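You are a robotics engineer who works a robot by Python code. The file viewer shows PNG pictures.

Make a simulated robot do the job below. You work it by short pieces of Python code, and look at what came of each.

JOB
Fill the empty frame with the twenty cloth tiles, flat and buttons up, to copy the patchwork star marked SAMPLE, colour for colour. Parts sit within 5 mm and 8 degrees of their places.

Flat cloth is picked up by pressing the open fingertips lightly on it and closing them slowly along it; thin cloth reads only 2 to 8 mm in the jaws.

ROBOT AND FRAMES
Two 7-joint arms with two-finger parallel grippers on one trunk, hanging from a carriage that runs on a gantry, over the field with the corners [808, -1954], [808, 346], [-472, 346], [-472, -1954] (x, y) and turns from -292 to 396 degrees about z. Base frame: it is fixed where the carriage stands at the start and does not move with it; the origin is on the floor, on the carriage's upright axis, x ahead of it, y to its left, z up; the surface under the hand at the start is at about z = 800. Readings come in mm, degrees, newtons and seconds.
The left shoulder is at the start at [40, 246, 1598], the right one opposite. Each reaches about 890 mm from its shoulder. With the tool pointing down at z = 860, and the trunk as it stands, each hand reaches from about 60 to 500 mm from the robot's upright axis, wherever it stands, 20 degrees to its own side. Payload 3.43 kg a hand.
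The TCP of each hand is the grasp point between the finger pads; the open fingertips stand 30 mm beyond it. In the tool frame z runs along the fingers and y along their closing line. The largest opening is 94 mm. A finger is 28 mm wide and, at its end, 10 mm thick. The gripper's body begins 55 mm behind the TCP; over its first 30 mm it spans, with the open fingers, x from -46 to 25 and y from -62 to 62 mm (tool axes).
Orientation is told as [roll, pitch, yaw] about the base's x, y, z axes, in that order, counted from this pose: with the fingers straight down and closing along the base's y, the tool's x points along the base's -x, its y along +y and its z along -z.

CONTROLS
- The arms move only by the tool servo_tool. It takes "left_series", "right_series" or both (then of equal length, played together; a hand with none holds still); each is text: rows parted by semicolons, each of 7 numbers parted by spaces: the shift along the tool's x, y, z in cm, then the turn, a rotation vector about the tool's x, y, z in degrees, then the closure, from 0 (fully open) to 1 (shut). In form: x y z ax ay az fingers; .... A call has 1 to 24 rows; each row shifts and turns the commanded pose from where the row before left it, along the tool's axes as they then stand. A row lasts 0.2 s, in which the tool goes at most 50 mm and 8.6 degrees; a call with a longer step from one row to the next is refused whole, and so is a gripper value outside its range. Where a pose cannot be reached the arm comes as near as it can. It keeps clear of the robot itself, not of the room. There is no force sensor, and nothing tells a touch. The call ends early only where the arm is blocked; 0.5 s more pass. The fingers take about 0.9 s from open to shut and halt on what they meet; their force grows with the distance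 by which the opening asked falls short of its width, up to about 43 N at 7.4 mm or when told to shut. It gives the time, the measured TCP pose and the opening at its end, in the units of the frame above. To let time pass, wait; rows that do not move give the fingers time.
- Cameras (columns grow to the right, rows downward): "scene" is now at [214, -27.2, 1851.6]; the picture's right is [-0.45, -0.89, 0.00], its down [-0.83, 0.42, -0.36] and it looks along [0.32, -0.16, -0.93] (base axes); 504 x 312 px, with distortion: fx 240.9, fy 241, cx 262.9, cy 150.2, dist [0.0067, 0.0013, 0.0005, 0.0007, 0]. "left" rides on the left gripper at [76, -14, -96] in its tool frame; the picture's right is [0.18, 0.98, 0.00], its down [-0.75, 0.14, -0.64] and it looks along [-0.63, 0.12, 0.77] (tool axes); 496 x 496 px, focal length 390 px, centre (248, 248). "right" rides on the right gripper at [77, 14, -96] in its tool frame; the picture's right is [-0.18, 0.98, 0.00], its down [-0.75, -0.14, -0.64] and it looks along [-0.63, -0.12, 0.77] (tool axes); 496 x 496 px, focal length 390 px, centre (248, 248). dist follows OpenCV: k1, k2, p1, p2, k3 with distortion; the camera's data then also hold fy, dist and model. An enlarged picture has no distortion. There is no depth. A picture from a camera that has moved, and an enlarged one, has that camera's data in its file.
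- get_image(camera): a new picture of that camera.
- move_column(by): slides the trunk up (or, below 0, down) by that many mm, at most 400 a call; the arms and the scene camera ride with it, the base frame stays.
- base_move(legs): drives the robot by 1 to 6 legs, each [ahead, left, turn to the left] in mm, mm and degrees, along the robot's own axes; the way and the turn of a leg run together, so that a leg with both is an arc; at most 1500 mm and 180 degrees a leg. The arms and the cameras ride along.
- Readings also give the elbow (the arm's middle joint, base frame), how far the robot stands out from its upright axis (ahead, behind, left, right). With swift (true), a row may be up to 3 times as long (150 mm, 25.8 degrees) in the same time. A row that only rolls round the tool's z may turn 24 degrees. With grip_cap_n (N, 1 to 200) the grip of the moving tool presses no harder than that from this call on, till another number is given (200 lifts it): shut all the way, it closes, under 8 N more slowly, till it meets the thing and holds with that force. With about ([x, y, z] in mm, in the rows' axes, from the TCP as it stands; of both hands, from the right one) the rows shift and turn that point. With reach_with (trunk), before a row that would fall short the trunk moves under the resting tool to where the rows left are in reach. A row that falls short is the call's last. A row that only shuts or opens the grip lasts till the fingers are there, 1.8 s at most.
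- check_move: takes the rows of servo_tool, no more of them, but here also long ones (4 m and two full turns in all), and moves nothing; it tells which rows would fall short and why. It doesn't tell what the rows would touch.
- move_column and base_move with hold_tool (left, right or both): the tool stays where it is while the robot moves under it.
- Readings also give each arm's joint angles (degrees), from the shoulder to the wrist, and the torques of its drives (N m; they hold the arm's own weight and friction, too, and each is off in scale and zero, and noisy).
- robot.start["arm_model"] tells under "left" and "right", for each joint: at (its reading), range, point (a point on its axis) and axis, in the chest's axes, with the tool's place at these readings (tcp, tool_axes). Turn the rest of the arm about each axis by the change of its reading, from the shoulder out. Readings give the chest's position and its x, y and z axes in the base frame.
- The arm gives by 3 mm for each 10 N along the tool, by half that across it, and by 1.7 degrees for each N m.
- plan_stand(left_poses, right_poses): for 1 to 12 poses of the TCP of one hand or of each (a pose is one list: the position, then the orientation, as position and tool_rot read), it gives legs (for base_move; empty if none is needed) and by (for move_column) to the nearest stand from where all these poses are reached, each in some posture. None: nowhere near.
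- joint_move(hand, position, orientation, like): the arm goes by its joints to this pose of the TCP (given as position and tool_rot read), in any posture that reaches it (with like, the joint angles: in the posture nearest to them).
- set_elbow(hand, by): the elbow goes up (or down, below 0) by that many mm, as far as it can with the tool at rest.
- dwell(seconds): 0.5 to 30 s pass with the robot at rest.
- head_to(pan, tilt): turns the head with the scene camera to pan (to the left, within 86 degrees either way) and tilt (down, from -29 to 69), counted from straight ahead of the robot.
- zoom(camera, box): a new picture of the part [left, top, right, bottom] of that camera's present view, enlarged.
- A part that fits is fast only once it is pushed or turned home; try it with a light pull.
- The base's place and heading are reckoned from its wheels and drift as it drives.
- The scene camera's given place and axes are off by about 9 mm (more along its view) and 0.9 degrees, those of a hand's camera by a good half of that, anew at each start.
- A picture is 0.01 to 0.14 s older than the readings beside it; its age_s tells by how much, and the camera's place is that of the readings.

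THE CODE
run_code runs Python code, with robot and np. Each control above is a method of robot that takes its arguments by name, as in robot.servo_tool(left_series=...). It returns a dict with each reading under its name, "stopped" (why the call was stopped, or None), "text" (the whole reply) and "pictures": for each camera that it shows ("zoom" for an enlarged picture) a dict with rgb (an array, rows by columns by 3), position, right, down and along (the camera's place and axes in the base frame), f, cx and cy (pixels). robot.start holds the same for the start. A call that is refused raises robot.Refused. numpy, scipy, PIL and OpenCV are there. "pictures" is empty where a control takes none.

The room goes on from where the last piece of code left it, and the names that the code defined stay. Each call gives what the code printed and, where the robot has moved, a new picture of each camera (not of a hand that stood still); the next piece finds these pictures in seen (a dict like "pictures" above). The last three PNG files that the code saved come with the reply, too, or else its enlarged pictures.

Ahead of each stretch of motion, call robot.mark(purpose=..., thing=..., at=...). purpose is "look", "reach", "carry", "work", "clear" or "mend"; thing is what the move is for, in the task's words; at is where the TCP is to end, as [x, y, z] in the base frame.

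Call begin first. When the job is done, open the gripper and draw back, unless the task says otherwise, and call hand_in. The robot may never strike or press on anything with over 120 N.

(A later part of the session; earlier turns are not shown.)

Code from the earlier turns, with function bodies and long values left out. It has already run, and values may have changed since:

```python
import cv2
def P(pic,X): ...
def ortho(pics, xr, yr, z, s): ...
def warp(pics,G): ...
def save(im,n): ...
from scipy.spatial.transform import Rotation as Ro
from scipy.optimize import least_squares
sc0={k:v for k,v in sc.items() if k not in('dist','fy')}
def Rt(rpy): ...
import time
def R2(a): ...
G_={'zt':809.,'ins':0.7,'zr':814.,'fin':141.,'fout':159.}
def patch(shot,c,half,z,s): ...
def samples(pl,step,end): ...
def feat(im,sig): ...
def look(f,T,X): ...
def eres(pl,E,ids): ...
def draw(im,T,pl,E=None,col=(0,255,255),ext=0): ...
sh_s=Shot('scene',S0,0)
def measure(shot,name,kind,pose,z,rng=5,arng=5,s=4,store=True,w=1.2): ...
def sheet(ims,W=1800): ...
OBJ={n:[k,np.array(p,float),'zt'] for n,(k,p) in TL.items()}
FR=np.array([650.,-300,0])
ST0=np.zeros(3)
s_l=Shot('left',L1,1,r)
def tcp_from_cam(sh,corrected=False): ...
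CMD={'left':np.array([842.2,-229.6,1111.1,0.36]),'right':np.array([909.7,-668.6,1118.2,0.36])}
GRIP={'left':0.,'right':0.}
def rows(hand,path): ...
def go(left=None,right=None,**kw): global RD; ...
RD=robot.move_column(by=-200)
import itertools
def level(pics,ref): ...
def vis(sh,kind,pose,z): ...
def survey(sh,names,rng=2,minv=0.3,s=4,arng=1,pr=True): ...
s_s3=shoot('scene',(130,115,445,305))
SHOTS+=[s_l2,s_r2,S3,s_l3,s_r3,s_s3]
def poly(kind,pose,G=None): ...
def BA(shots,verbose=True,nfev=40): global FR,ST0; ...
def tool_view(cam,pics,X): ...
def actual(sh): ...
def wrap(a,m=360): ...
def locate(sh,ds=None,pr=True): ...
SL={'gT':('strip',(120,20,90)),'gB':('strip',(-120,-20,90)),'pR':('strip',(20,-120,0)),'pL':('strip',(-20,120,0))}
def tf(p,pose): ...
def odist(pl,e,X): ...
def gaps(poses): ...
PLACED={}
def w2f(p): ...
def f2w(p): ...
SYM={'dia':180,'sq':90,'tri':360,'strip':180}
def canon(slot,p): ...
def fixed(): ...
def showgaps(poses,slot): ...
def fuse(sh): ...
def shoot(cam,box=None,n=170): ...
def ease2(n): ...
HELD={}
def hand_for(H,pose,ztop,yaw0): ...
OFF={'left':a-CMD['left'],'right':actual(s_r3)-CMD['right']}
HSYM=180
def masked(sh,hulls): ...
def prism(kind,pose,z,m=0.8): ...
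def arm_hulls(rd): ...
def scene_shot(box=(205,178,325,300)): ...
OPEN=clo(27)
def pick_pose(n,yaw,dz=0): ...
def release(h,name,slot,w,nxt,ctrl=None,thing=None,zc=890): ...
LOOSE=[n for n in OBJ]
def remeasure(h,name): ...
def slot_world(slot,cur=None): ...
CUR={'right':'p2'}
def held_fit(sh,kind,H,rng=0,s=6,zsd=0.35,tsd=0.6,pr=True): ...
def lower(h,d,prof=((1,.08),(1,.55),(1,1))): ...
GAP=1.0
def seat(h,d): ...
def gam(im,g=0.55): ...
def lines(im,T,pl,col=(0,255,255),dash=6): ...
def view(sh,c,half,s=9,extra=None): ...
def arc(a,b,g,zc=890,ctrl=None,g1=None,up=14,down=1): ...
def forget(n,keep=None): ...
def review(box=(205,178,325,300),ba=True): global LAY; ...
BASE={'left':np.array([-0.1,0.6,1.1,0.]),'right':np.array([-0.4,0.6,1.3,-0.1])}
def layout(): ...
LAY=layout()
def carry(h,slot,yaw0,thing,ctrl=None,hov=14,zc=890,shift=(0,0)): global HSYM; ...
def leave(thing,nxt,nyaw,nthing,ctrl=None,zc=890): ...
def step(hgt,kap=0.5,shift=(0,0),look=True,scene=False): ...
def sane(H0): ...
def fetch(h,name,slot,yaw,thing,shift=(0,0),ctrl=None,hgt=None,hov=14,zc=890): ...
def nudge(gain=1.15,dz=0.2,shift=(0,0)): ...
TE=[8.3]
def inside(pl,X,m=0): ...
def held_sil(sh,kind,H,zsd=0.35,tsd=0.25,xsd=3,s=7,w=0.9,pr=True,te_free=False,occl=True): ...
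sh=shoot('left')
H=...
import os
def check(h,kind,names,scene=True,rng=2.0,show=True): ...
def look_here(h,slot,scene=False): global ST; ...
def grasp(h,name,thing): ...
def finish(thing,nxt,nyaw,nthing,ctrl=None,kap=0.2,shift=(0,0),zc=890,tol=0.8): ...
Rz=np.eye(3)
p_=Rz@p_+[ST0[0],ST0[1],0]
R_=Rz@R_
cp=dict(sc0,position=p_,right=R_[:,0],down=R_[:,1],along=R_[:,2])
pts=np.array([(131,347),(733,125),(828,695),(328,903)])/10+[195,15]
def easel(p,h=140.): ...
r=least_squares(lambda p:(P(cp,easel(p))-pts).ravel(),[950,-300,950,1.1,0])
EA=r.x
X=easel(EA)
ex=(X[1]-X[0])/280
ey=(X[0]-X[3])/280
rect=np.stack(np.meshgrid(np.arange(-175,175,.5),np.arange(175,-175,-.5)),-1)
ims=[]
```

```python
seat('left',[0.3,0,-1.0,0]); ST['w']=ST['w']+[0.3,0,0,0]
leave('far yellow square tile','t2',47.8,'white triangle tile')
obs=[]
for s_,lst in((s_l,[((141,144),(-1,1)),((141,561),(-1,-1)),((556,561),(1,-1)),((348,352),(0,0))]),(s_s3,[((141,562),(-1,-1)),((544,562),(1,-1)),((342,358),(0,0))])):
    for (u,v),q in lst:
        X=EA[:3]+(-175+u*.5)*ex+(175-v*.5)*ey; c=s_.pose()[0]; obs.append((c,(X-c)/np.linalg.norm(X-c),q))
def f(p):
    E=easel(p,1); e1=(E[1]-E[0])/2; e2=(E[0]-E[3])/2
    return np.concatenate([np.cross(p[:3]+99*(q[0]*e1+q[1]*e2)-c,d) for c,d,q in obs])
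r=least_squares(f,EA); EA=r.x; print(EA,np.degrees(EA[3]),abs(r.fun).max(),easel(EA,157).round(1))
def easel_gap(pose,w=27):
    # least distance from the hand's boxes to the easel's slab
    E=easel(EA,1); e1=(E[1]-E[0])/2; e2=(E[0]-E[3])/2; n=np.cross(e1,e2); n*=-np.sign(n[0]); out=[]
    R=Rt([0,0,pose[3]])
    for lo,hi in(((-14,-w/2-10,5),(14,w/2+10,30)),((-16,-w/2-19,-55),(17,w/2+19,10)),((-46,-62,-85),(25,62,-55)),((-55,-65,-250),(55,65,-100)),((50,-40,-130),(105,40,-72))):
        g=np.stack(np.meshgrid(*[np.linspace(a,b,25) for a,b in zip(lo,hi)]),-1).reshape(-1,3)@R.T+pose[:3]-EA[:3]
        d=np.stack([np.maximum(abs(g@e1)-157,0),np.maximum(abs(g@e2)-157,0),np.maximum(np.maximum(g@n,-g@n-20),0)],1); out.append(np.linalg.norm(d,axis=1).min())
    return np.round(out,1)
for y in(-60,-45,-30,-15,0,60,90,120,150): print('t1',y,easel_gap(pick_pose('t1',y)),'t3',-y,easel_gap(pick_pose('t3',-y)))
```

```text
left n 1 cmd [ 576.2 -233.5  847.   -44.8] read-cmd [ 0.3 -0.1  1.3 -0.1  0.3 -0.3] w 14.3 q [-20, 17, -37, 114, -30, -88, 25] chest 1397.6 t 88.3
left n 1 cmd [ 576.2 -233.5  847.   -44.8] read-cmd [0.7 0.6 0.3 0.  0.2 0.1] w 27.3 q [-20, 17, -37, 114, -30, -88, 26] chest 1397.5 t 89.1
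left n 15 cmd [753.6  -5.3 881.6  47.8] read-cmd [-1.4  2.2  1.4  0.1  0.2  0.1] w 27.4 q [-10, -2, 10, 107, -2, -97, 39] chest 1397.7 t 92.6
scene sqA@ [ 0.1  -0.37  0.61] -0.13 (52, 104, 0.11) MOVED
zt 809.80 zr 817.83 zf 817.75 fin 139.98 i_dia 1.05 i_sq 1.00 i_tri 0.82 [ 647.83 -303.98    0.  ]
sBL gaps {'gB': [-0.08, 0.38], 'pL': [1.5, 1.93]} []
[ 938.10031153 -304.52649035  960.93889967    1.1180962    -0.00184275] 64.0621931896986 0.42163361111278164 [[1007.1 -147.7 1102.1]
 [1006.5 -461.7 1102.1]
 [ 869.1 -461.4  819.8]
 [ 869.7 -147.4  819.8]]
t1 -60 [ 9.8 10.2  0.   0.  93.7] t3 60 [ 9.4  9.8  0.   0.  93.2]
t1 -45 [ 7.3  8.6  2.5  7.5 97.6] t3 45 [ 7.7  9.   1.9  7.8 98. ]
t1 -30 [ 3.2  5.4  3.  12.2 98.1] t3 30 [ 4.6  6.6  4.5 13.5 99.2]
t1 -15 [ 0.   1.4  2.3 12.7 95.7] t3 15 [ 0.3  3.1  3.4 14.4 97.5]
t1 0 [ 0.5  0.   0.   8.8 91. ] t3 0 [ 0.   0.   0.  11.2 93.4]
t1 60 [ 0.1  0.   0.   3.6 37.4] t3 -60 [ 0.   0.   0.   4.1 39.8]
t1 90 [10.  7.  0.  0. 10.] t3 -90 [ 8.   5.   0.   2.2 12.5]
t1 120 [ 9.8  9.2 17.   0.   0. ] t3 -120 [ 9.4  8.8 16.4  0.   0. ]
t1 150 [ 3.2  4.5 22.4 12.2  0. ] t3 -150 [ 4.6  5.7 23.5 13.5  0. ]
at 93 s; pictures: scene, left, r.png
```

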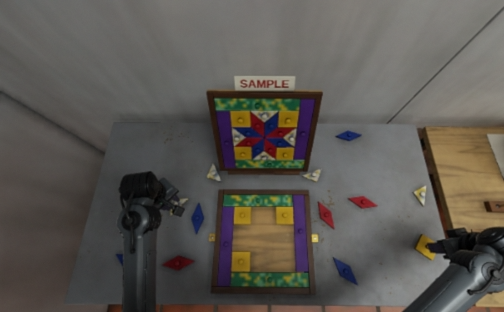

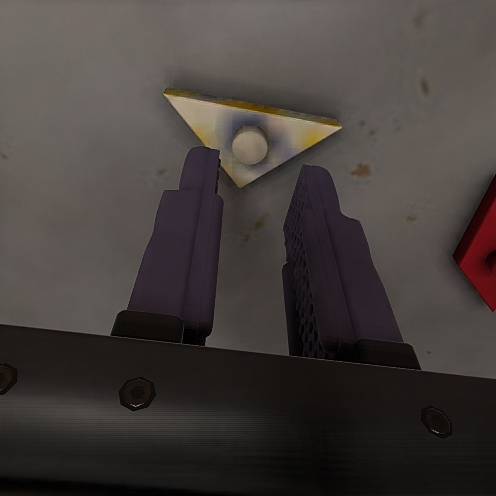

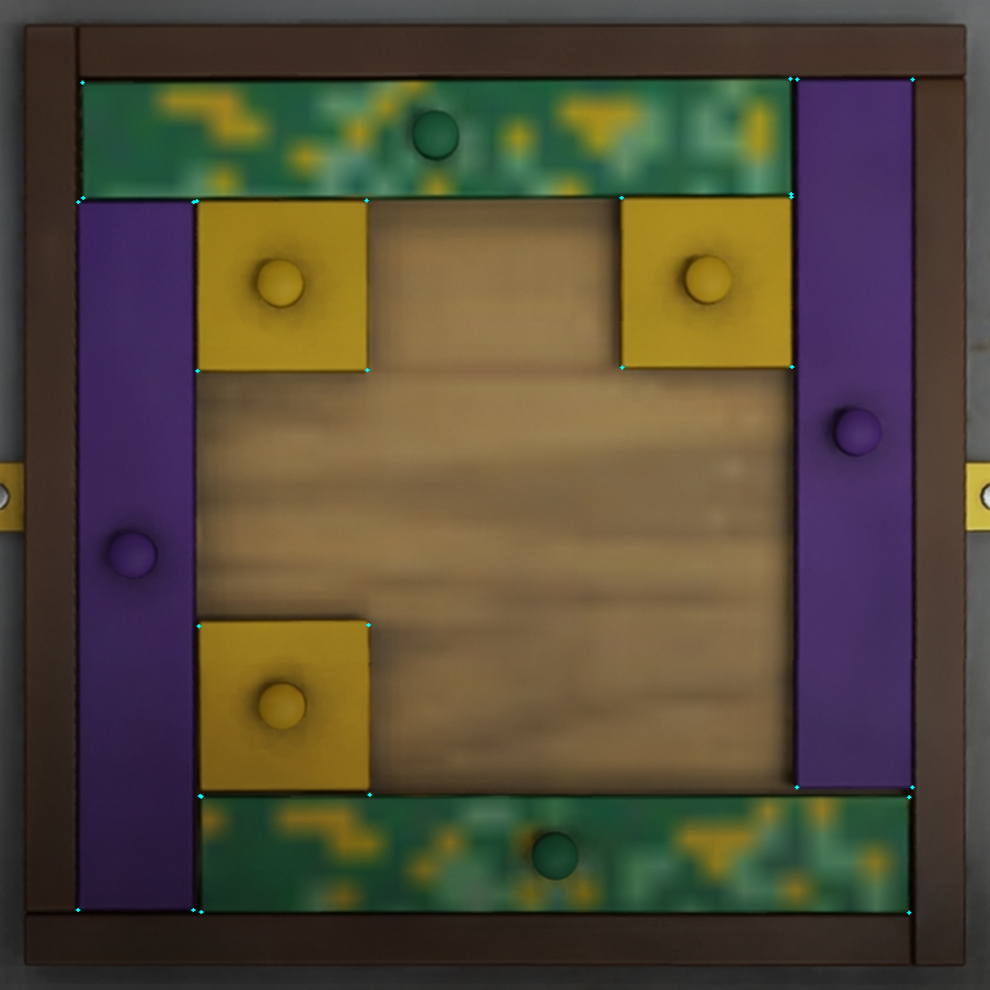

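```python
def review(box=(205,178,325,300),ba=True):
    global LAY,SS
    ss=scene_shot(box); ims=survey(ss,['fin','fout']+list(PLACED.values())+LOOSE,rng=0,s=4,pr=False,minv=0.4); locate(ss,pr=False)
    ims=survey(ss,['fin','fout']+LOOSE,rng=0,s=4,pr=False,minv=0.4)
    for n in PLACED.values():
        k,p,_=OBJ[n]; v=vis(ss,k,p,G_['zf'])
        if v<0.5: ss.obs.pop(n,None); print(n,'hidden'); continue
        q,g,st,im=measure(ss,n,k,p,G_['zf'],rng=0,s=5,w=0.9)
        if st[0]<0.8*v*st[1] or abs(g)>0.45:
            best=(st[0],q)
            for dx,dy in itertools.product((-1.3,0,1.3),repeat=2):
                q2,g2,st2,_=measure(ss,n,k,p+[dx,dy,0],G_['zf'],rng=0,s=5,w=0.9)
                if st2[0]>best[0]+3 and abs(g2)<0.45: best=(st2[0],q2)
            q,g,st,im=measure(ss,n,k,best[1],G_['zf'],rng=0,s=5,w=0.9)
        d=q-p; mv=np.linalg.norm(poly(k,q)-poly(k,p),axis=1).max()>0.55
        if mv or n==list(PLACED.values())[-1] or st[0]<0.7*v*st[1]: print('scene',n,d.round(2),round(g,2),st,'MOVED' if mv else '')
        if mv: forget(n); OBJ[n][1]=q
    SHOTS.append(ss); SS=ss
    if ba: BA(SHOTS,verbose=False,nfev=8)
    LAY=layout(); showgaps(fixed(),list(PLACED)[-1])
    if len(PLACED)<20: print('least seam left in the plan %.2f'%min(g.min() for (A,B),g in gaps(LAY) if A!='fin' and not(A in PLACED and B in PLACED) and 'dia' in(SL[A][0],SL[B][0])))
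    im=ortho(ss.cpics(),(FR[0]-160,FR[0]+160),(FR[1]-160,FR[1]+160),G_['zf'],2.8); T=(FR[0]+160,FR[1]+160,2.8)
    for n in PLACED.values(): draw(im,T,poly(*OBJ[n][:2]))
    save(im,'r.png'); return ss
review()
def back(n,yaw,b,dz=0): return pick_pose(n,yaw,dz)-np.r_[R2(yaw)@[b,0],0,0]
for y in(-45,-38,-30): print('t1',y,easel_gap(back('t1',y,6.5)),'t3',-y,easel_gap(back('t3',-y,6.5)))
fetch('right','sqC','sBR',45,'last yellow square tile',shift=(1,1),hgt=3)
```

```text
scene sqA@ [ 1.63  0.   -0.13] -0.11 (104, 104, 0.1) MOVED
sBL gaps {'gB': [1.6, 1.94], 'pL': [1.55, 1.87]} []
least seam left in the plan 1.24
t1 -45 [ 13.7  14.7   7.8  13.6 103.8] t3 45 [ 14.2  15.1   7.8  14.  104.2]
t1 -38 [ 12.   13.3   8.7  16.5 104.3] t3 38 [ 12.9  14.1   9.3  17.  105. ]
t1 -30 [  9.7  11.4   9.   18.2 104.1] t3 30 [ 11.   12.6  10.4  19.4 105.2]
right sqC [ 0.2  -1.14 -0.07] 0.1 (79, 104, 0.04) vis 0.81 
locate right [ 0.05  0.8  -0.37  0.08  0.02  0.06] sd [0.32 0.33 0.36 0.1  0.1  0.1 ] max res 0.5
tile [ 624.88 -830.51   54.14] model [ 624.88 -830.48   54.16] off [0.45 2.59 0.56 0.42]
right n 5 cmd [ 625.  -831.8  839.8    9.7] read-cmd [ 0.2  0.5  0.6  0.1 -0.2  0.4] w 14.5 q [-5, -7, 56, 99, -3, -90, -63] chest 1397.7 t 94.5
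expected [-0.28  0.06 44.13 30.87  0.    0.  ]
held [-0.96  0.04 43.95 30.53  0.05  0.03  8.3 ] e0b n43 -0.05/0.03 e1b n43 0.05/0.02 e2t n5 -0.00/0.06 e3t n5 0.05/0.02
right n 17 cmd [ 579.2 -373.8  861.8   46.1] read-cmd [-1.3  0.5 -1.  -0.2  0.  -0. ] w 14.3 q [-17, 22, -50, 117, 11, -90, -3] chest 1397.7 t 98.6
locate right [ 0.39  0.35  0.77  0.11 -0.1  -0.01] sd [0.19 0.26 0.23 0.08 0.07 0.05] max res 1.2
seen ['fin', 'fout', 'p2@', 'g1@', 'sqD@', 'sqA@']
held [-0.63  0.02 44.   30.53  0.14  0.25  8.3 ] e0b n43 -0.05/0.03 e1b n43 0.00/0.02 e2t n5 -0.05/0.05 e3t n5 0.10/0.07
HAND tile [ 577.57 -372.87  831.87   90.11] hand [ 577.88 -372.42  862.41   -0.19   -0.16   46.11] off [-1.31  1.34  0.64 -0.01]
TO GO [-0.47 -1.95 -0.13] height 14.11
sBR gaps {'gB': [1.63, 1.78], 'pR': [3.02, 3.14]} []
move [ -0.43  -1.08 -11.11  -0.  ]
right n 3 cmd [ 578.8 -374.8  850.7   46.1] read-cmd [-1.8 -0.4  1.5 -0.2  0.  -0. ] w 14.3 q [-17, 21, -50, 116, 11, -88, -4] chest 1397.7 t 99.6
locate right [ 0.32  0.62 -0.41  0.08  0.    0.  ] sd [0.24 0.27 0.23 0.08 0.1  0.06] max res 1.8
seen ['fin', 'fout', 'p2@', 'g1@', 'sqA@']
held [-0.87  0.07 43.89 30.39  0.22  0.1   8.3 ] e1b n43 0.05/0.05 e2t n6 -0.00/0.01 e3t n5 0.03/0.00
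HAND tile [ 576.8  -373.9   820.86   90.04] hand [ 577.38 -373.31  851.25   -0.11   -0.09   46.15] off [-1.39  1.53  0.6   0.02]
TO GO [ 0.3  -0.92 -0.06] height 3.10
sBR gaps {'gB': [0.9, 0.98], 'pR': [2.02, 2.07]} []
at 100 s; pictures: scene, right, r.png, look.png
```

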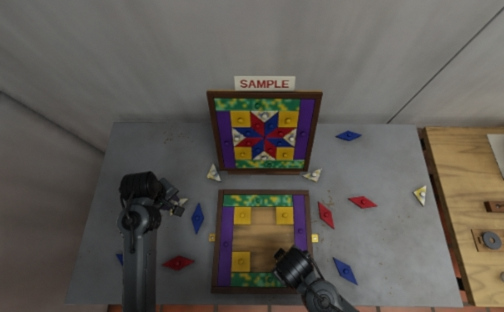

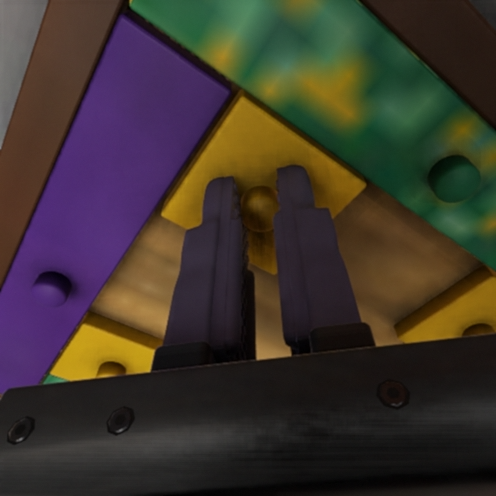

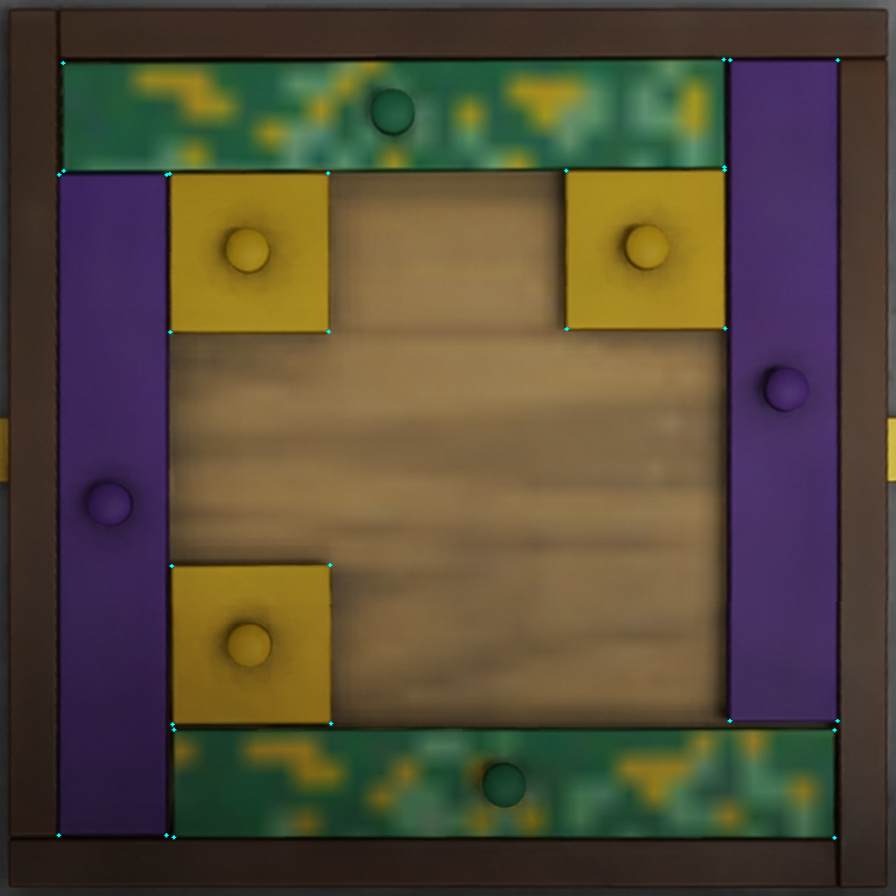

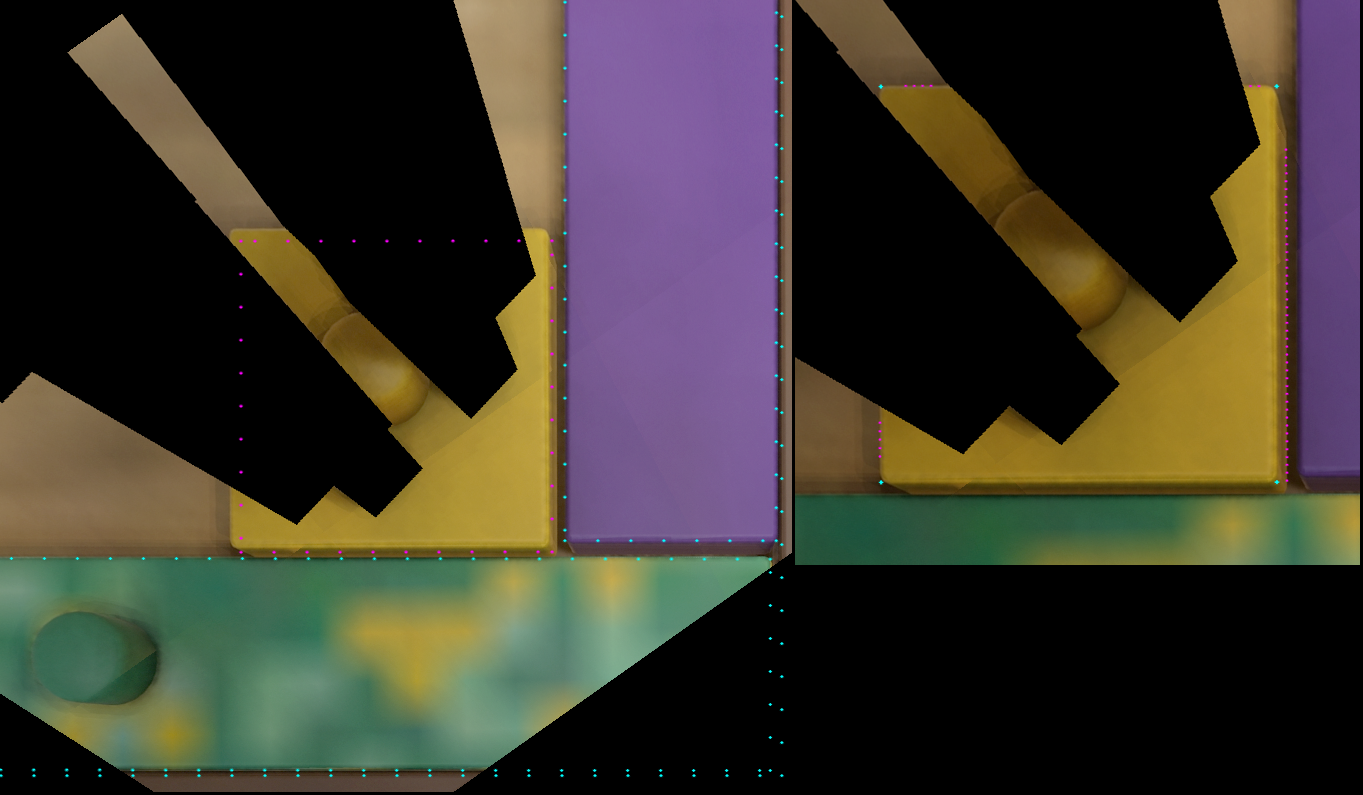

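```python
BASEF={'left':np.array([0.35,0.5,0.7,0.]),'right':np.array([-1.0,1.0,1.2,-0.1])}
def step(hgt,kap=0.5,shift=(0,0),look=True,scene=False):
    h,w,t,off=ST['h'],ST['w'],ST['t'],ST['off']; SHOTS.append(ST['sm'])
    e=t[2]-w[3]; d=np.array([t[0]+shift[0]-w[0],t[1]+shift[1]-w[1],G_['zf']+hgt-w[2],np.sign(e)*max(abs(e)-0.2,0)])
    d[:3]+=kap*(off-BASEF[h])[:3]
    dz=-d[2]; print('move',d.round(2))
    lower(h,d,((1,.12),(1,.58),(1,1)) if dz>6.5 else ((1,.4),(1,.8),(1,1)))
    if look: return look_here(h,ST['slot'],scene)
def carry(h,slot,yaw0,thing,ctrl=None,hov=14,zc=890,shift=(0,0)):
    global HSYM
    HSYM=SYM[SL[slot][0]]; tg=hand_for(HELD[h],slot_world(slot),G_['zf']+hov,yaw0)
    pa=arc(CMD[h],tg-BASEF[h]*[1,1,.4,1]+[*shift,0,0],1.0,ctrl=ctrl,zc=zc); ck=robot.check_move(**{h+'_series':rows(h,pa)})['text']
    if 'every row' not in ck: print(ck); return False
    robot.mark(purpose='carry',thing=thing,at=(tg[:3]-[0,0,hov]).tolist()); go(**{h:pa}); return True
def finish(thing,nxt,nyaw,nthing,ctrl=None,kap=0.6,shift=(0,0),zc=890,tol=1.1,bk=0):
    h,slot=ST['h'],ST['slot']
    sh,sm,w,q,t=step(-0.3,kap,shift)
    if abs(w[2]-G_['zf'])>1.1 or np.linalg.norm((t-w[[0,1,3]])[:2])>tol or abs(t[2]-w[3])>0.8 or max(abs(HELD[h][4:]))>1: print('NOT RELEASED'); return False
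    leave(thing,nxt,nyaw,nthing,ctrl,zc,bk); return True
def leave(thing,nxt,nyaw,nthing,ctrl=None,zc=890,bk=0):
    h,slot=ST['h'],ST['slot']
    release(h,CUR[h],slot,ST['w'],(back(nxt,nyaw,bk,42)-BASE[h]*[1,1,1,0],nthing),ctrl=ctrl,thing=thing,zc=zc); review()
finish('last yellow square tile','t4',26.7,'white triangle tile',shift=(-.4,-.4))
```

```text
move [-0.34 -1.   -3.76 -0.  ]
right n 3 cmd [ 578.4 -375.8  846.9   46.1] read-cmd [-1.4  0.4  1.8 -0.2  0.  -0. ] w 14.3 q [-18, 21, -50, 115, 11, -88, -4] chest 1397.7 t 100.3
locate right [ 0.99  0.01 -0.1   0.04 -0.05 -0.02] sd [0.24 0.27 0.24 0.08 0.1  0.06] max res 3.2
seen ['fin', 'fout', 'p2@', 'g1@', 'sqA@']
held [-0.86 -0.05 43.93 30.32  0.14  0.04  8.3 ] e1b n2 0.03/0.00 e2t n6 0.00/0.03 e3t n5 0.01/0.00
HAND tile [ 576.52 -375.16  818.06   90.02] hand [ 576.97 -374.47  848.38   -0.19   -0.11   46.09] off [-1.47  1.37  1.49 -0.03]
TO GO [ 0.58  0.34 -0.04] height 0.31
sBR gaps {'gB': [0.63, 0.69], 'pR': [0.77, 0.81]} []
right n 1 cmd [ 578.4 -375.8  846.9   46.1] read-cmd [-1.   0.5  1.4 -0.2  0.  -0. ] w 27.2 q [-18, 21, -49, 115, 11, -88, -4] chest 1397.7 t 101.1
right n 15 cmd [ 794.3 -852.9  881.5   26.7] read-cmd [-1.2  1.7 -0.8  0.1  0.1  0.4] w 27.2 q [11, 9, 37, 80, 7, -94, -72] chest 1397.7 t 104.6
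scene sqC@ [-0.39  0.9   0.04] -0.1 (104, 104, 0.12) MOVED
sBR gaps {'gB': [0.08, 0.15], 'pR': [1.77, 1.82]} []
least seam left in the plan 1.24
at 105 s; pictures: scene, right, look.png, r.png
```

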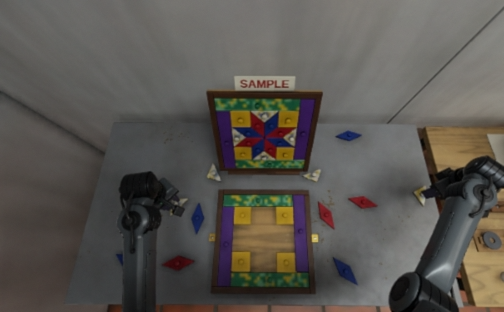

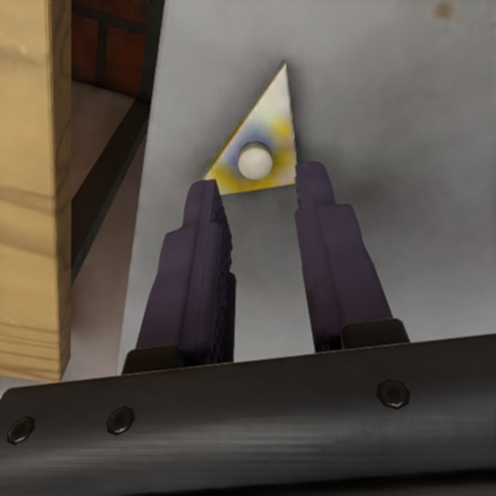

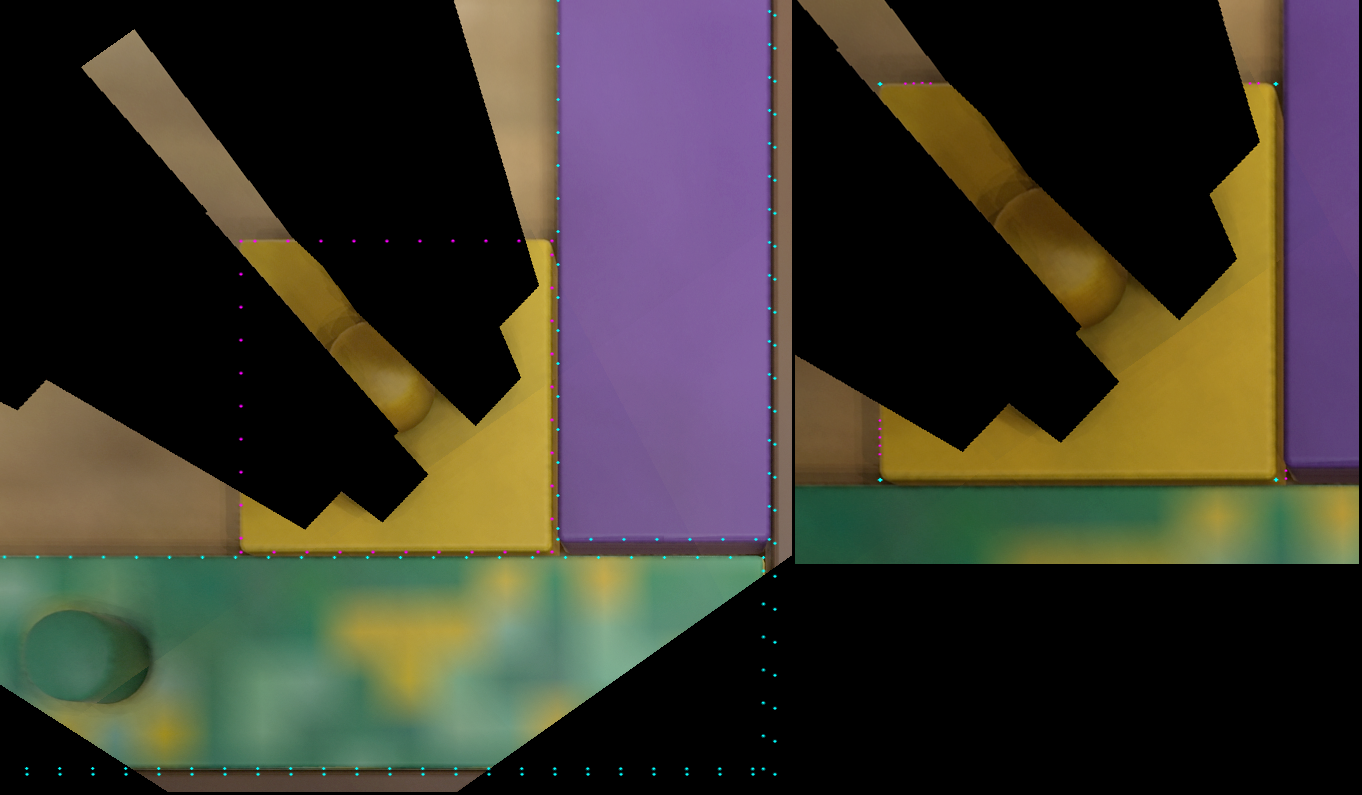

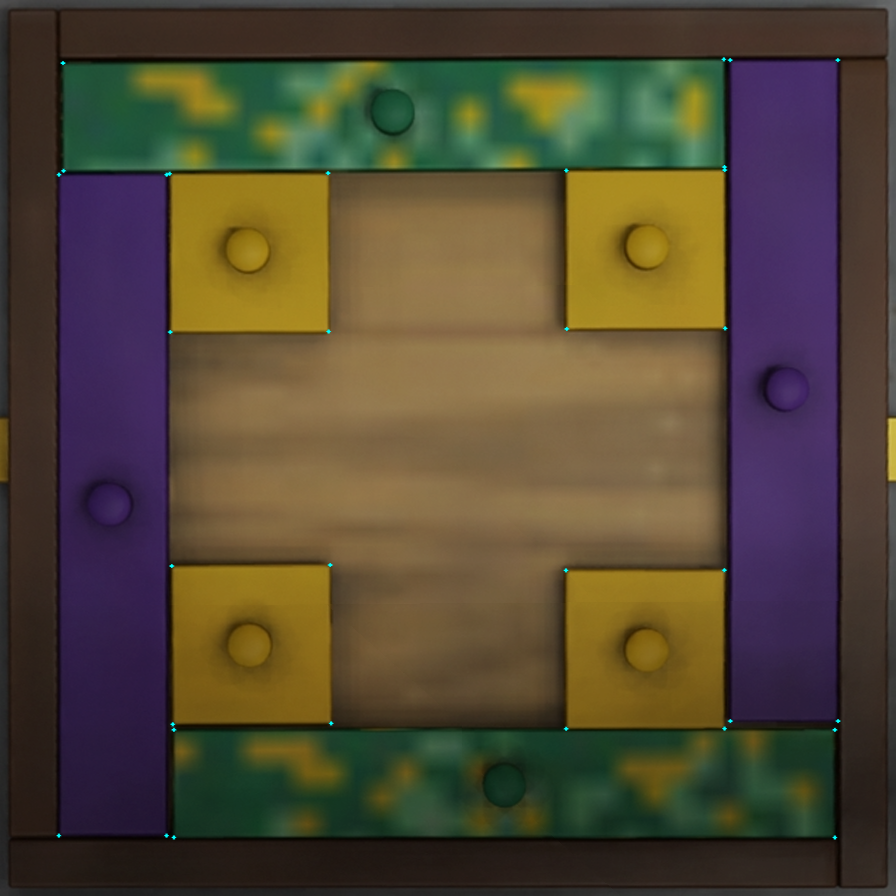

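```python
def release(h,name,slot,w,nxt,ctrl=None,thing=None,zc=890):
    robot.mark(purpose='clear',thing=thing,at=[float(CMD[h][0]),float(CMD[h][1]),float(CMD[h][2]+14)])
    go(**{h:[np.r_[CMD[h],OPEN]]})
    try:
        sh=shoot(h); k=OBJ[name][0]; sm=masked(sh,[prism(k,np.array(w)[[0,1,3]],G_['zf'],1.0)])
        for i in range(2): sm.obs.clear(); survey(sm,['fin','fout']+list(PLACED.values()),rng=0,minv=0.1,s=4,pr=False); locate(sm,pr=False)
        sh.d=sm.d; a=actual(sh); H=np.r_[R2(a[3]).T@(w[:2]-a[:2]),w[3]-a[3],a[2]-G_['zf'],0,0]
        H,w2,im=held_sil(sh,k,H,zsd=0.1,tsd=0.05,xsd=1.5,w=1.3,pr=False); print('after opening: tile moved',(w2-w).round(2),'hand off',(a-CMD[h]).round(2))
    except Exception as e: print(e)
    OBJ[name+'@']=[OBJ[name][0],np.array(w)[[0,1,3]],'zf']; PLACED[slot]=name+'@'; LOOSE.remove(name)
    pa=arc(CMD[h],nxt[0],OPEN,ctrl=ctrl,zc=zc,down=0)
    ck=robot.check_move(**{h+'_series':rows(h,pa)})['text']
    if 'every row' not in ck: print(ck); return False
    robot.mark(purpose='reach',thing=nxt[1],at=[float(v) for v in nxt[0][:2]]+[G_['zt']+30+GAP])
    go(**{h:pa}); return True
def lower(h,d,prof=((1,.08),(1,.55),(1,1)),**kw):
    c0=CMD[h].copy(); d=np.array(d,float)
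    go(**{h:[np.r_[c0+d*[u,u,v,u],GRIP[h]] for u,v in prof]},**kw)
def step(hgt,kap=0.5,shift=(0,0),look=True,scene=False):
    h,w,t,off=ST['h'],ST['w'],ST['t'],ST['off']; SHOTS.append(ST['sm'])
    e=t[2]-w[3]; d=np.array([t[0]+shift[0]-w[0],t[1]+shift[1]-w[1],G_['zf']+hgt-w[2],np.sign(e)*max(abs(e)-0.2,0)])
    d[:3]+=kap*(off-BASEF[h])[:3]
    dz=-d[2]; print('move',d.round(2))
    lower(h,d,((1,.12),(1,.58),(1,1)) if dz>6.5 else ((1,.4),(1,.8),(1,1)),**({'grip_cap_n':9} if hgt<=0 else {}))
    if look: return look_here(h,ST['slot'],scene)
def grasp(h,name,thing,bk=0):
    CUR[h]=name; sh,off,im=remeasure(h,name); k,p,_=OBJ[name]
    tg=back(name,CMD[h][3]+off[3],bk); assert np.linalg.norm(tg[:2]-CMD[h][:2])<9
    robot.mark(purpose='reach',thing=thing,at=tg[:3].tolist())
    a=CMD[h].copy(); b=tg-(off*[.35,.35,.4,1]+BASE[h]*[.65,.65,.6,0])
    pa=[np.r_[a+(b-a)*[u,u,v,u],GRIP[h]] for u,v in((.6,.2),(1,.55),(1,.85),(1,1))]+[np.r_[b,1.0]]
    go(**{h:pa},grip_cap_n=22)
    s2=shoot(h); sm=masked(s2,[prism(k,p,G_['zt'],2.5)]); survey(sm,[n for n in LOOSE if n!=name]+['fout'],rng=0,minv=.15,pr=False); locate(sm,pr=False); s2.d=sm.d
    a=actual(s2); H=np.r_[R2(a[3]).T@(p[:2]-a[:2]),p[2]-a[3],max(a[2]-G_['zt'],30.5),0,0]; print('expected',H.round(2)); H[1]=0
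    H,w,im2=held_sil(s2,k,H,zsd=0.5,tsd=0.1,w=1.6,pr=False,occl=False); H,w,im2=held_sil(s2,k,H,zsd=0.4,tsd=0.1,occl=False)
    HELD[h]=H; OFF[h]=a-CMD[h]; save(sheet([im,im2]),'look.png')
    return 11<RD[h+'_gripper_width']<18 and H[3]<32.1
def fetch(h,name,slot,yaw,thing,shift=(0,0),ctrl=None,hgt=None,hov=14,zc=890,bk=0):
    if not grasp(h,name,thing,bk): print('GRASP DOUBTFUL'); return
    H0=HELD[h].copy()
    if not carry(h,slot,yaw,thing,shift=shift,ctrl=ctrl,hov=hov,zc=zc): return
    look_here(h,slot,False)
    if hgt is not None and sane(H0): step(hgt,0.5,np.array(shift)*0.6)
fetch('left','t2','tB',0,'white triangle tile',shift=(1.5,0))
```

```text
left t2 [ 0.11 -0.23  0.09] -0.16 (75, 87, 0.14) vis 0.89 
left rL2 [-0.11  1.11  0.25] -0.0 (41, 100, 0.04) vis 0.46 
locate left [-0.05  0.54 -0.47 -0.08 -0.07  0.02] sd [0.34 0.31 0.34 0.09 0.1  0.06] max res 1.9
tile [753.62  -5.09  47.63] model [753.5   -4.96  47.51] off [-1.2   1.66  1.38  0.07]
left n 5 cmd [754.   -5.9 839.6  47.8] read-cmd [0.  0.9 1.5 0.1 0.2 0.1] w 14.0 q [-10, -2, 9, 100, -1, -90, 39] chest 1397.7 t 106.7
expected [ 0.52  0.71 -0.36 31.01  0.    0.  ]
held [ 0.85  0.08 -0.1  32.11 -0.01 -0.01  8.3 ] e0t n8 0.00/0.02 e1b n62 0.00/0.04 e2t n10 -0.00/0.02
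GRASP DOUBTFUL
at 107 s; pictures: scene, left, look.png
```

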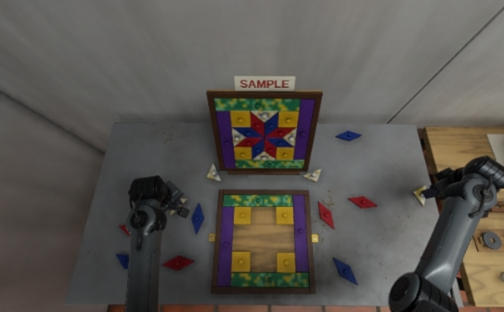

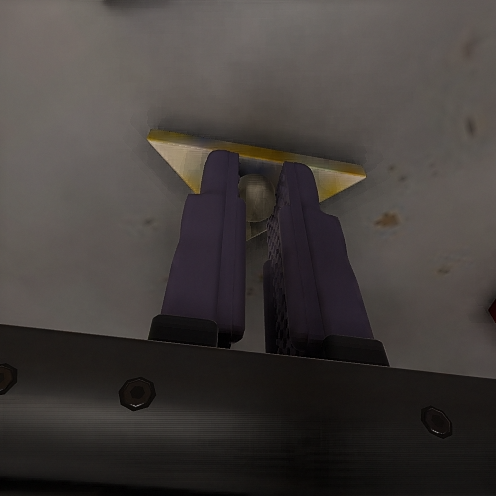

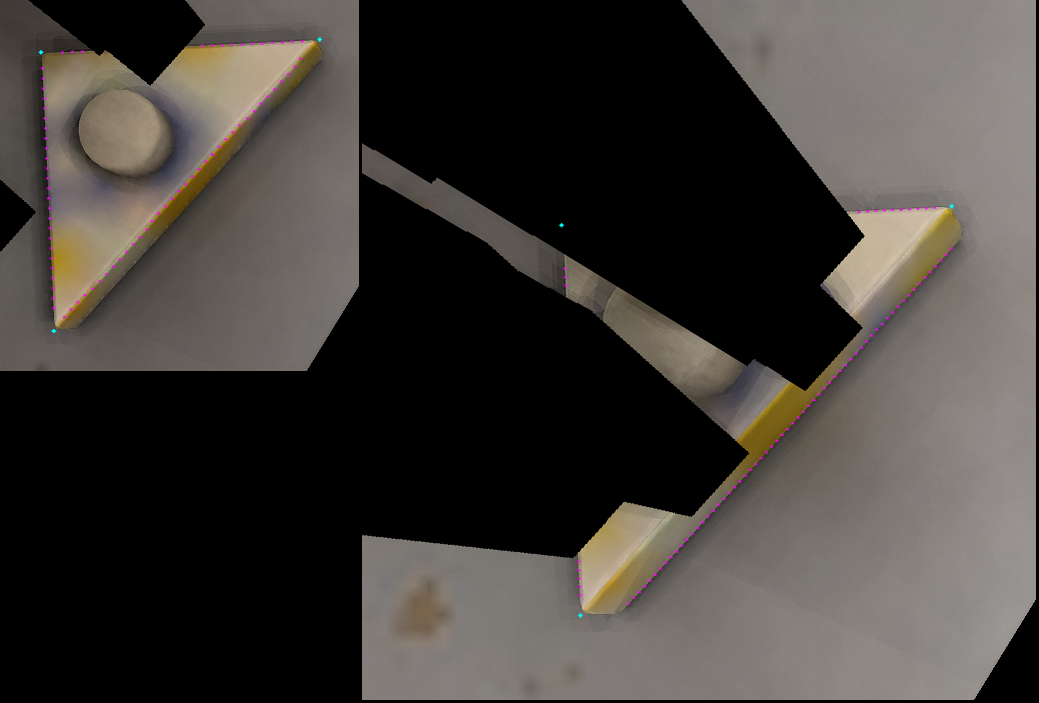

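```python
ZS={'tri':0.1,'dia':0.15,'sq':0.25,'strip':0.3}
s2=shoot('left'); H,w,im=held_sil(s2,'tri',np.array([0.4,0,-0.1,31.15,0,0]),zsd=0.1,tsd=0.1,occl=False); HELD['left']=H
def check(h,kind,names,scene=True,rng=2.0,show=True):
    sh=shoot(h); H=HELD[h]; zs=ZS[kind]*0.5
    H,w,im=held_sil(sh,kind,H,zsd=zs,xsd=0.5,tsd=0.15,pr=False)
    sm=masked(sh,[prism(kind,w[[0,1,3]],w[2],0.3)])
    for i in range(2): sm.obs.clear(); survey(sm,names,rng=0,minv=0.1,s=4,pr=False); locate(sm,pr=False)
    sm.obs.clear(); survey(sm,names,rng=0,minv=0.1,s=6,pr=False); locate(sm); sh.d=sm.d; print('seen',list(sm.obs))
    H,w,im=held_sil(sh,kind,HELD[h],zsd=zs,xsd=0.5,tsd=0.15); t=tcp_from_cam(sh,True); sh.im=im
    print('HAND tile',w.round(2),'hand',t.round(2),'off',(actual(sh)-CMD[h]).round(2))
    return sh,sm,H,w,None
def grasp(h,name,thing,bk=0):
    CUR[h]=name; sh,off,im=remeasure(h,name); k,p,_=OBJ[name]
    tg=back(name,CMD[h][3]+off[3],bk); assert np.linalg.norm(tg[:2]-CMD[h][:2])<9
    robot.mark(purpose='reach',thing=thing,at=tg[:3].tolist())
    a=CMD[h].copy(); b=tg-(off*[.35,.35,.4,1]+BASE[h]*[.65,.65,.6,0])
    pa=[np.r_[a+(b-a)*[u,u,v,u],GRIP[h]] for u,v in((.6,.2),(1,.55),(1,.85),(1,1))]+[np.r_[b,1.0]]
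    go(**{h:pa},grip_cap_n=22)
    s2=shoot(h); sm=masked(s2,[prism(k,p,G_['zt'],2.5)]); survey(sm,[n for n in LOOSE if n!=name]+['fout'],rng=0,minv=.15,pr=False); locate(sm,pr=False); s2.d=sm.d
    a=actual(s2); H=np.r_[R2(a[3]).T@(p[:2]-a[:2]),p[2]-a[3],max(0.7*(a[2]-G_['zt'])+0.3*(30+GAP),30.5),0,0]; print('expected',H.round(2)); H[1]=0; dep=H[3]
    H,w,im2=held_sil(s2,k,H,zsd=0.05,tsd=0.1,w=1.6,pr=False,occl=False); H[3]=dep; H,w,im2=held_sil(s2,k,H,zsd=ZS[k]*1.5,tsd=0.1,occl=False)
    HELD[h]=H; OFF[h]=a-CMD[h]; save(sheet([im,im2]),'look.png')
    return 11<RD[h+'_gripper_width']<18 and H[3]<32.1
H0=H.copy()
carry('left','tB',0,'white triangle tile',shift=(1.5,0)); look_here('left','tB'); print(sane(H0))
```

```text
held [ 0.26 -0.12 -0.27 31.23 -0.02 -0.03  8.3 ] e0t n8 -0.10/0.06 e1b n62 -0.16/0.08 e2t n10 -0.05/0.02
left n 15 cmd [ 562.4 -304.5  862.7    0.3] read-cmd [-0.1  1.9  1.5  0.2 -0.1  0.2] w 14.0 q [-11, 15, -55, 111, -14, -93, 71] chest 1397.7 t 110.2
locate left [-0.02  0.6  -0.02  0.01 -0.07 -0.  ] sd [0.19 0.26 0.22 0.06 0.09 0.05] max res 2.4
seen ['p2@', 'g1@', 'p1@', 'sqA@', 'sqC@']
held [ 0.5  -0.08 -0.24 31.24 -0.03 -0.03  8.3 ] e0t n8 -0.05/0.02 e1b n62 -0.08/0.05 e2t n10 -0.03/0.02
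HAND tile [ 562.99 -303.23  832.1     0.27] hand [ 562.41 -303.26  863.34    0.2    -0.15    0.5 ] off [-0.03  1.24  0.68  0.22]
TO GO [-1.44 -0.88 -0.25] height 14.39
tB gaps {'gB': [2.17, 2.55]} []
True
at 110 s; pictures: scene, left, look.png
```

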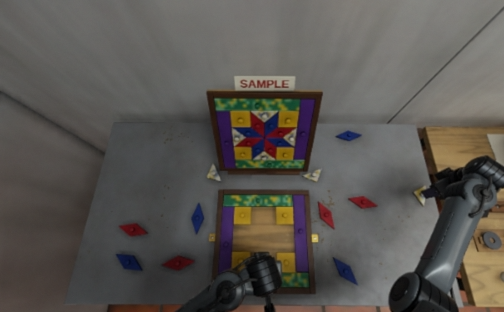

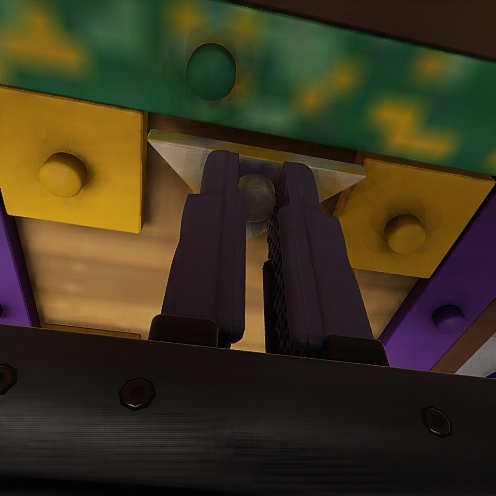

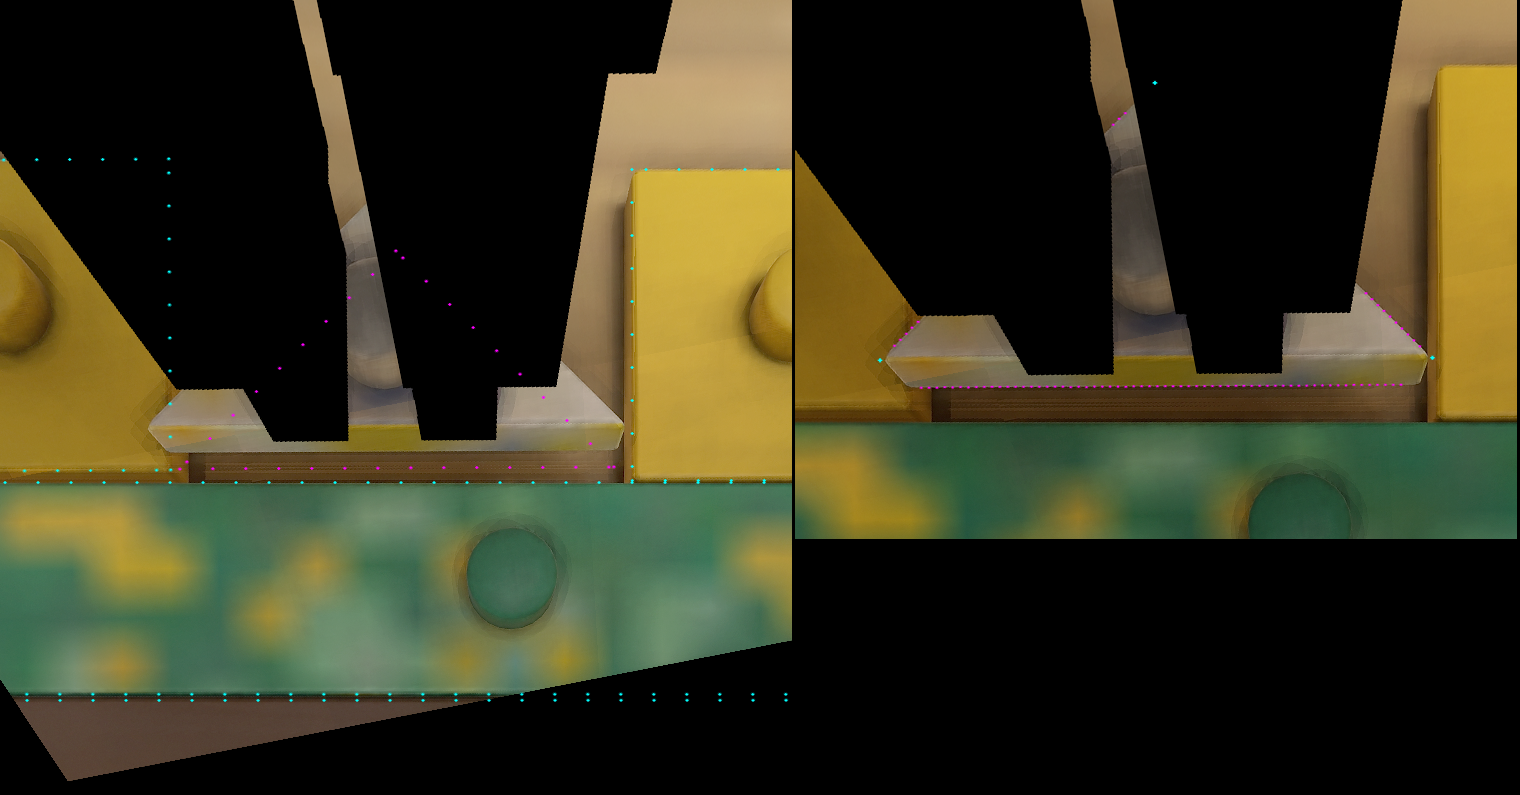

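```python
step(3,0.5,(0.7,0))
if sane(H0): finish('white triangle tile','t1',-35,'white triangle tile beside the sample',shift=(-.3,0),bk=6.5)
```

```text
move [ -0.93  -0.52 -11.4   -0.05]
left n 3 cmd [ 561.5 -305.   851.3    0.2] read-cmd [ 2.   1.9  1.3  0.2 -0.1  0.3] w 14.0 q [-10, 15, -56, 110, -14, -91, 72] chest 1397.7 t 111.0
locate left [-0.89  0.37  0.06 -0.12 -0.03 -0.1 ] sd [0.19 0.34 0.23 0.07 0.09 0.06] max res 2.5
seen ['p2@', 'g1@', 'p1@', 'sqA@', 'sqC@']
held [ 0.31 -0.4  -0.18 31.24 -0.02 -0.01  8.3 ] e0t n8 -0.00/0.02 e2t n10 -0.01/0.02
HAND tile [ 562.21 -304.15  821.41    0.2 ] hand [ 561.83 -303.8   852.65    0.09   -0.13    0.38] off [0.32 1.22 1.39 0.15]
TO GO [-0.66  0.04 -0.19] height 3.70
tB gaps {'gB': [1.44, 1.73]} []
move [-0.98  0.47 -3.58 -0.  ]
left n 3 cmd [ 560.5 -304.5  847.7    0.2] read-cmd [-0.3  1.   0.8  0.2 -0.2 -0.1] w 14.5 q [-10, 16, -56, 109, -14, -90, 71] chest 1397.7 t 112.1
locate left [ 0.33  1.27 -0.46  0.02 -0.12 -0.12] sd [0.2  0.3  0.26 0.07 0.09 0.06] max res 2.7
seen ['g1@', 'p1@', 'sqA@', 'sqC@']
held [ 0.59 -0.2  -0.18 31.24 -0.01  0.    8.3 ] e0t n7 0.01/0.02 e2t n10 -0.00/0.03
HAND tile [ 561.61 -303.55  817.2    -0.23] hand [ 560.88 -303.41  848.43    0.11   -0.26   -0.05] off [ 0.35  1.14  0.76 -0.28]
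TO GO [-0.06 -0.56  0.24] height -0.52
tB gaps {'gB': [1.14, 0.83]} []
left n 1 cmd [ 560.5 -304.5  847.7    0.2] read-cmd [-0.4  1.1  0.7  0.2 -0.2 -0.1] w 27.4 q [-10, 16, -56, 109, -14, -90, 71] chest 1397.7 t 112.9
after opening: tile moved [-0.33 -0.76  0.51  0.15] hand off [ 0.33 -0.01  1.28 -0.2 ]
left n 11 cmd [ 858.5 -120.3  881.7  -35. ] read-cmd [ 2.3  0.1 -0.8 -0.1  0.1  0. ] w 27.4 q [9, -3, 0, 86, -30, -96, -4] chest 1397.7 t 115.6
scene t2@ [-0.   -0.19 -0.01] 0.05 (87, 87, 0.08) 
tB gaps {'gB': [1.11, 0.84]} []
least seam left in the plan 1.28
at 116 s; pictures: scene, left, look.png, r.png
```

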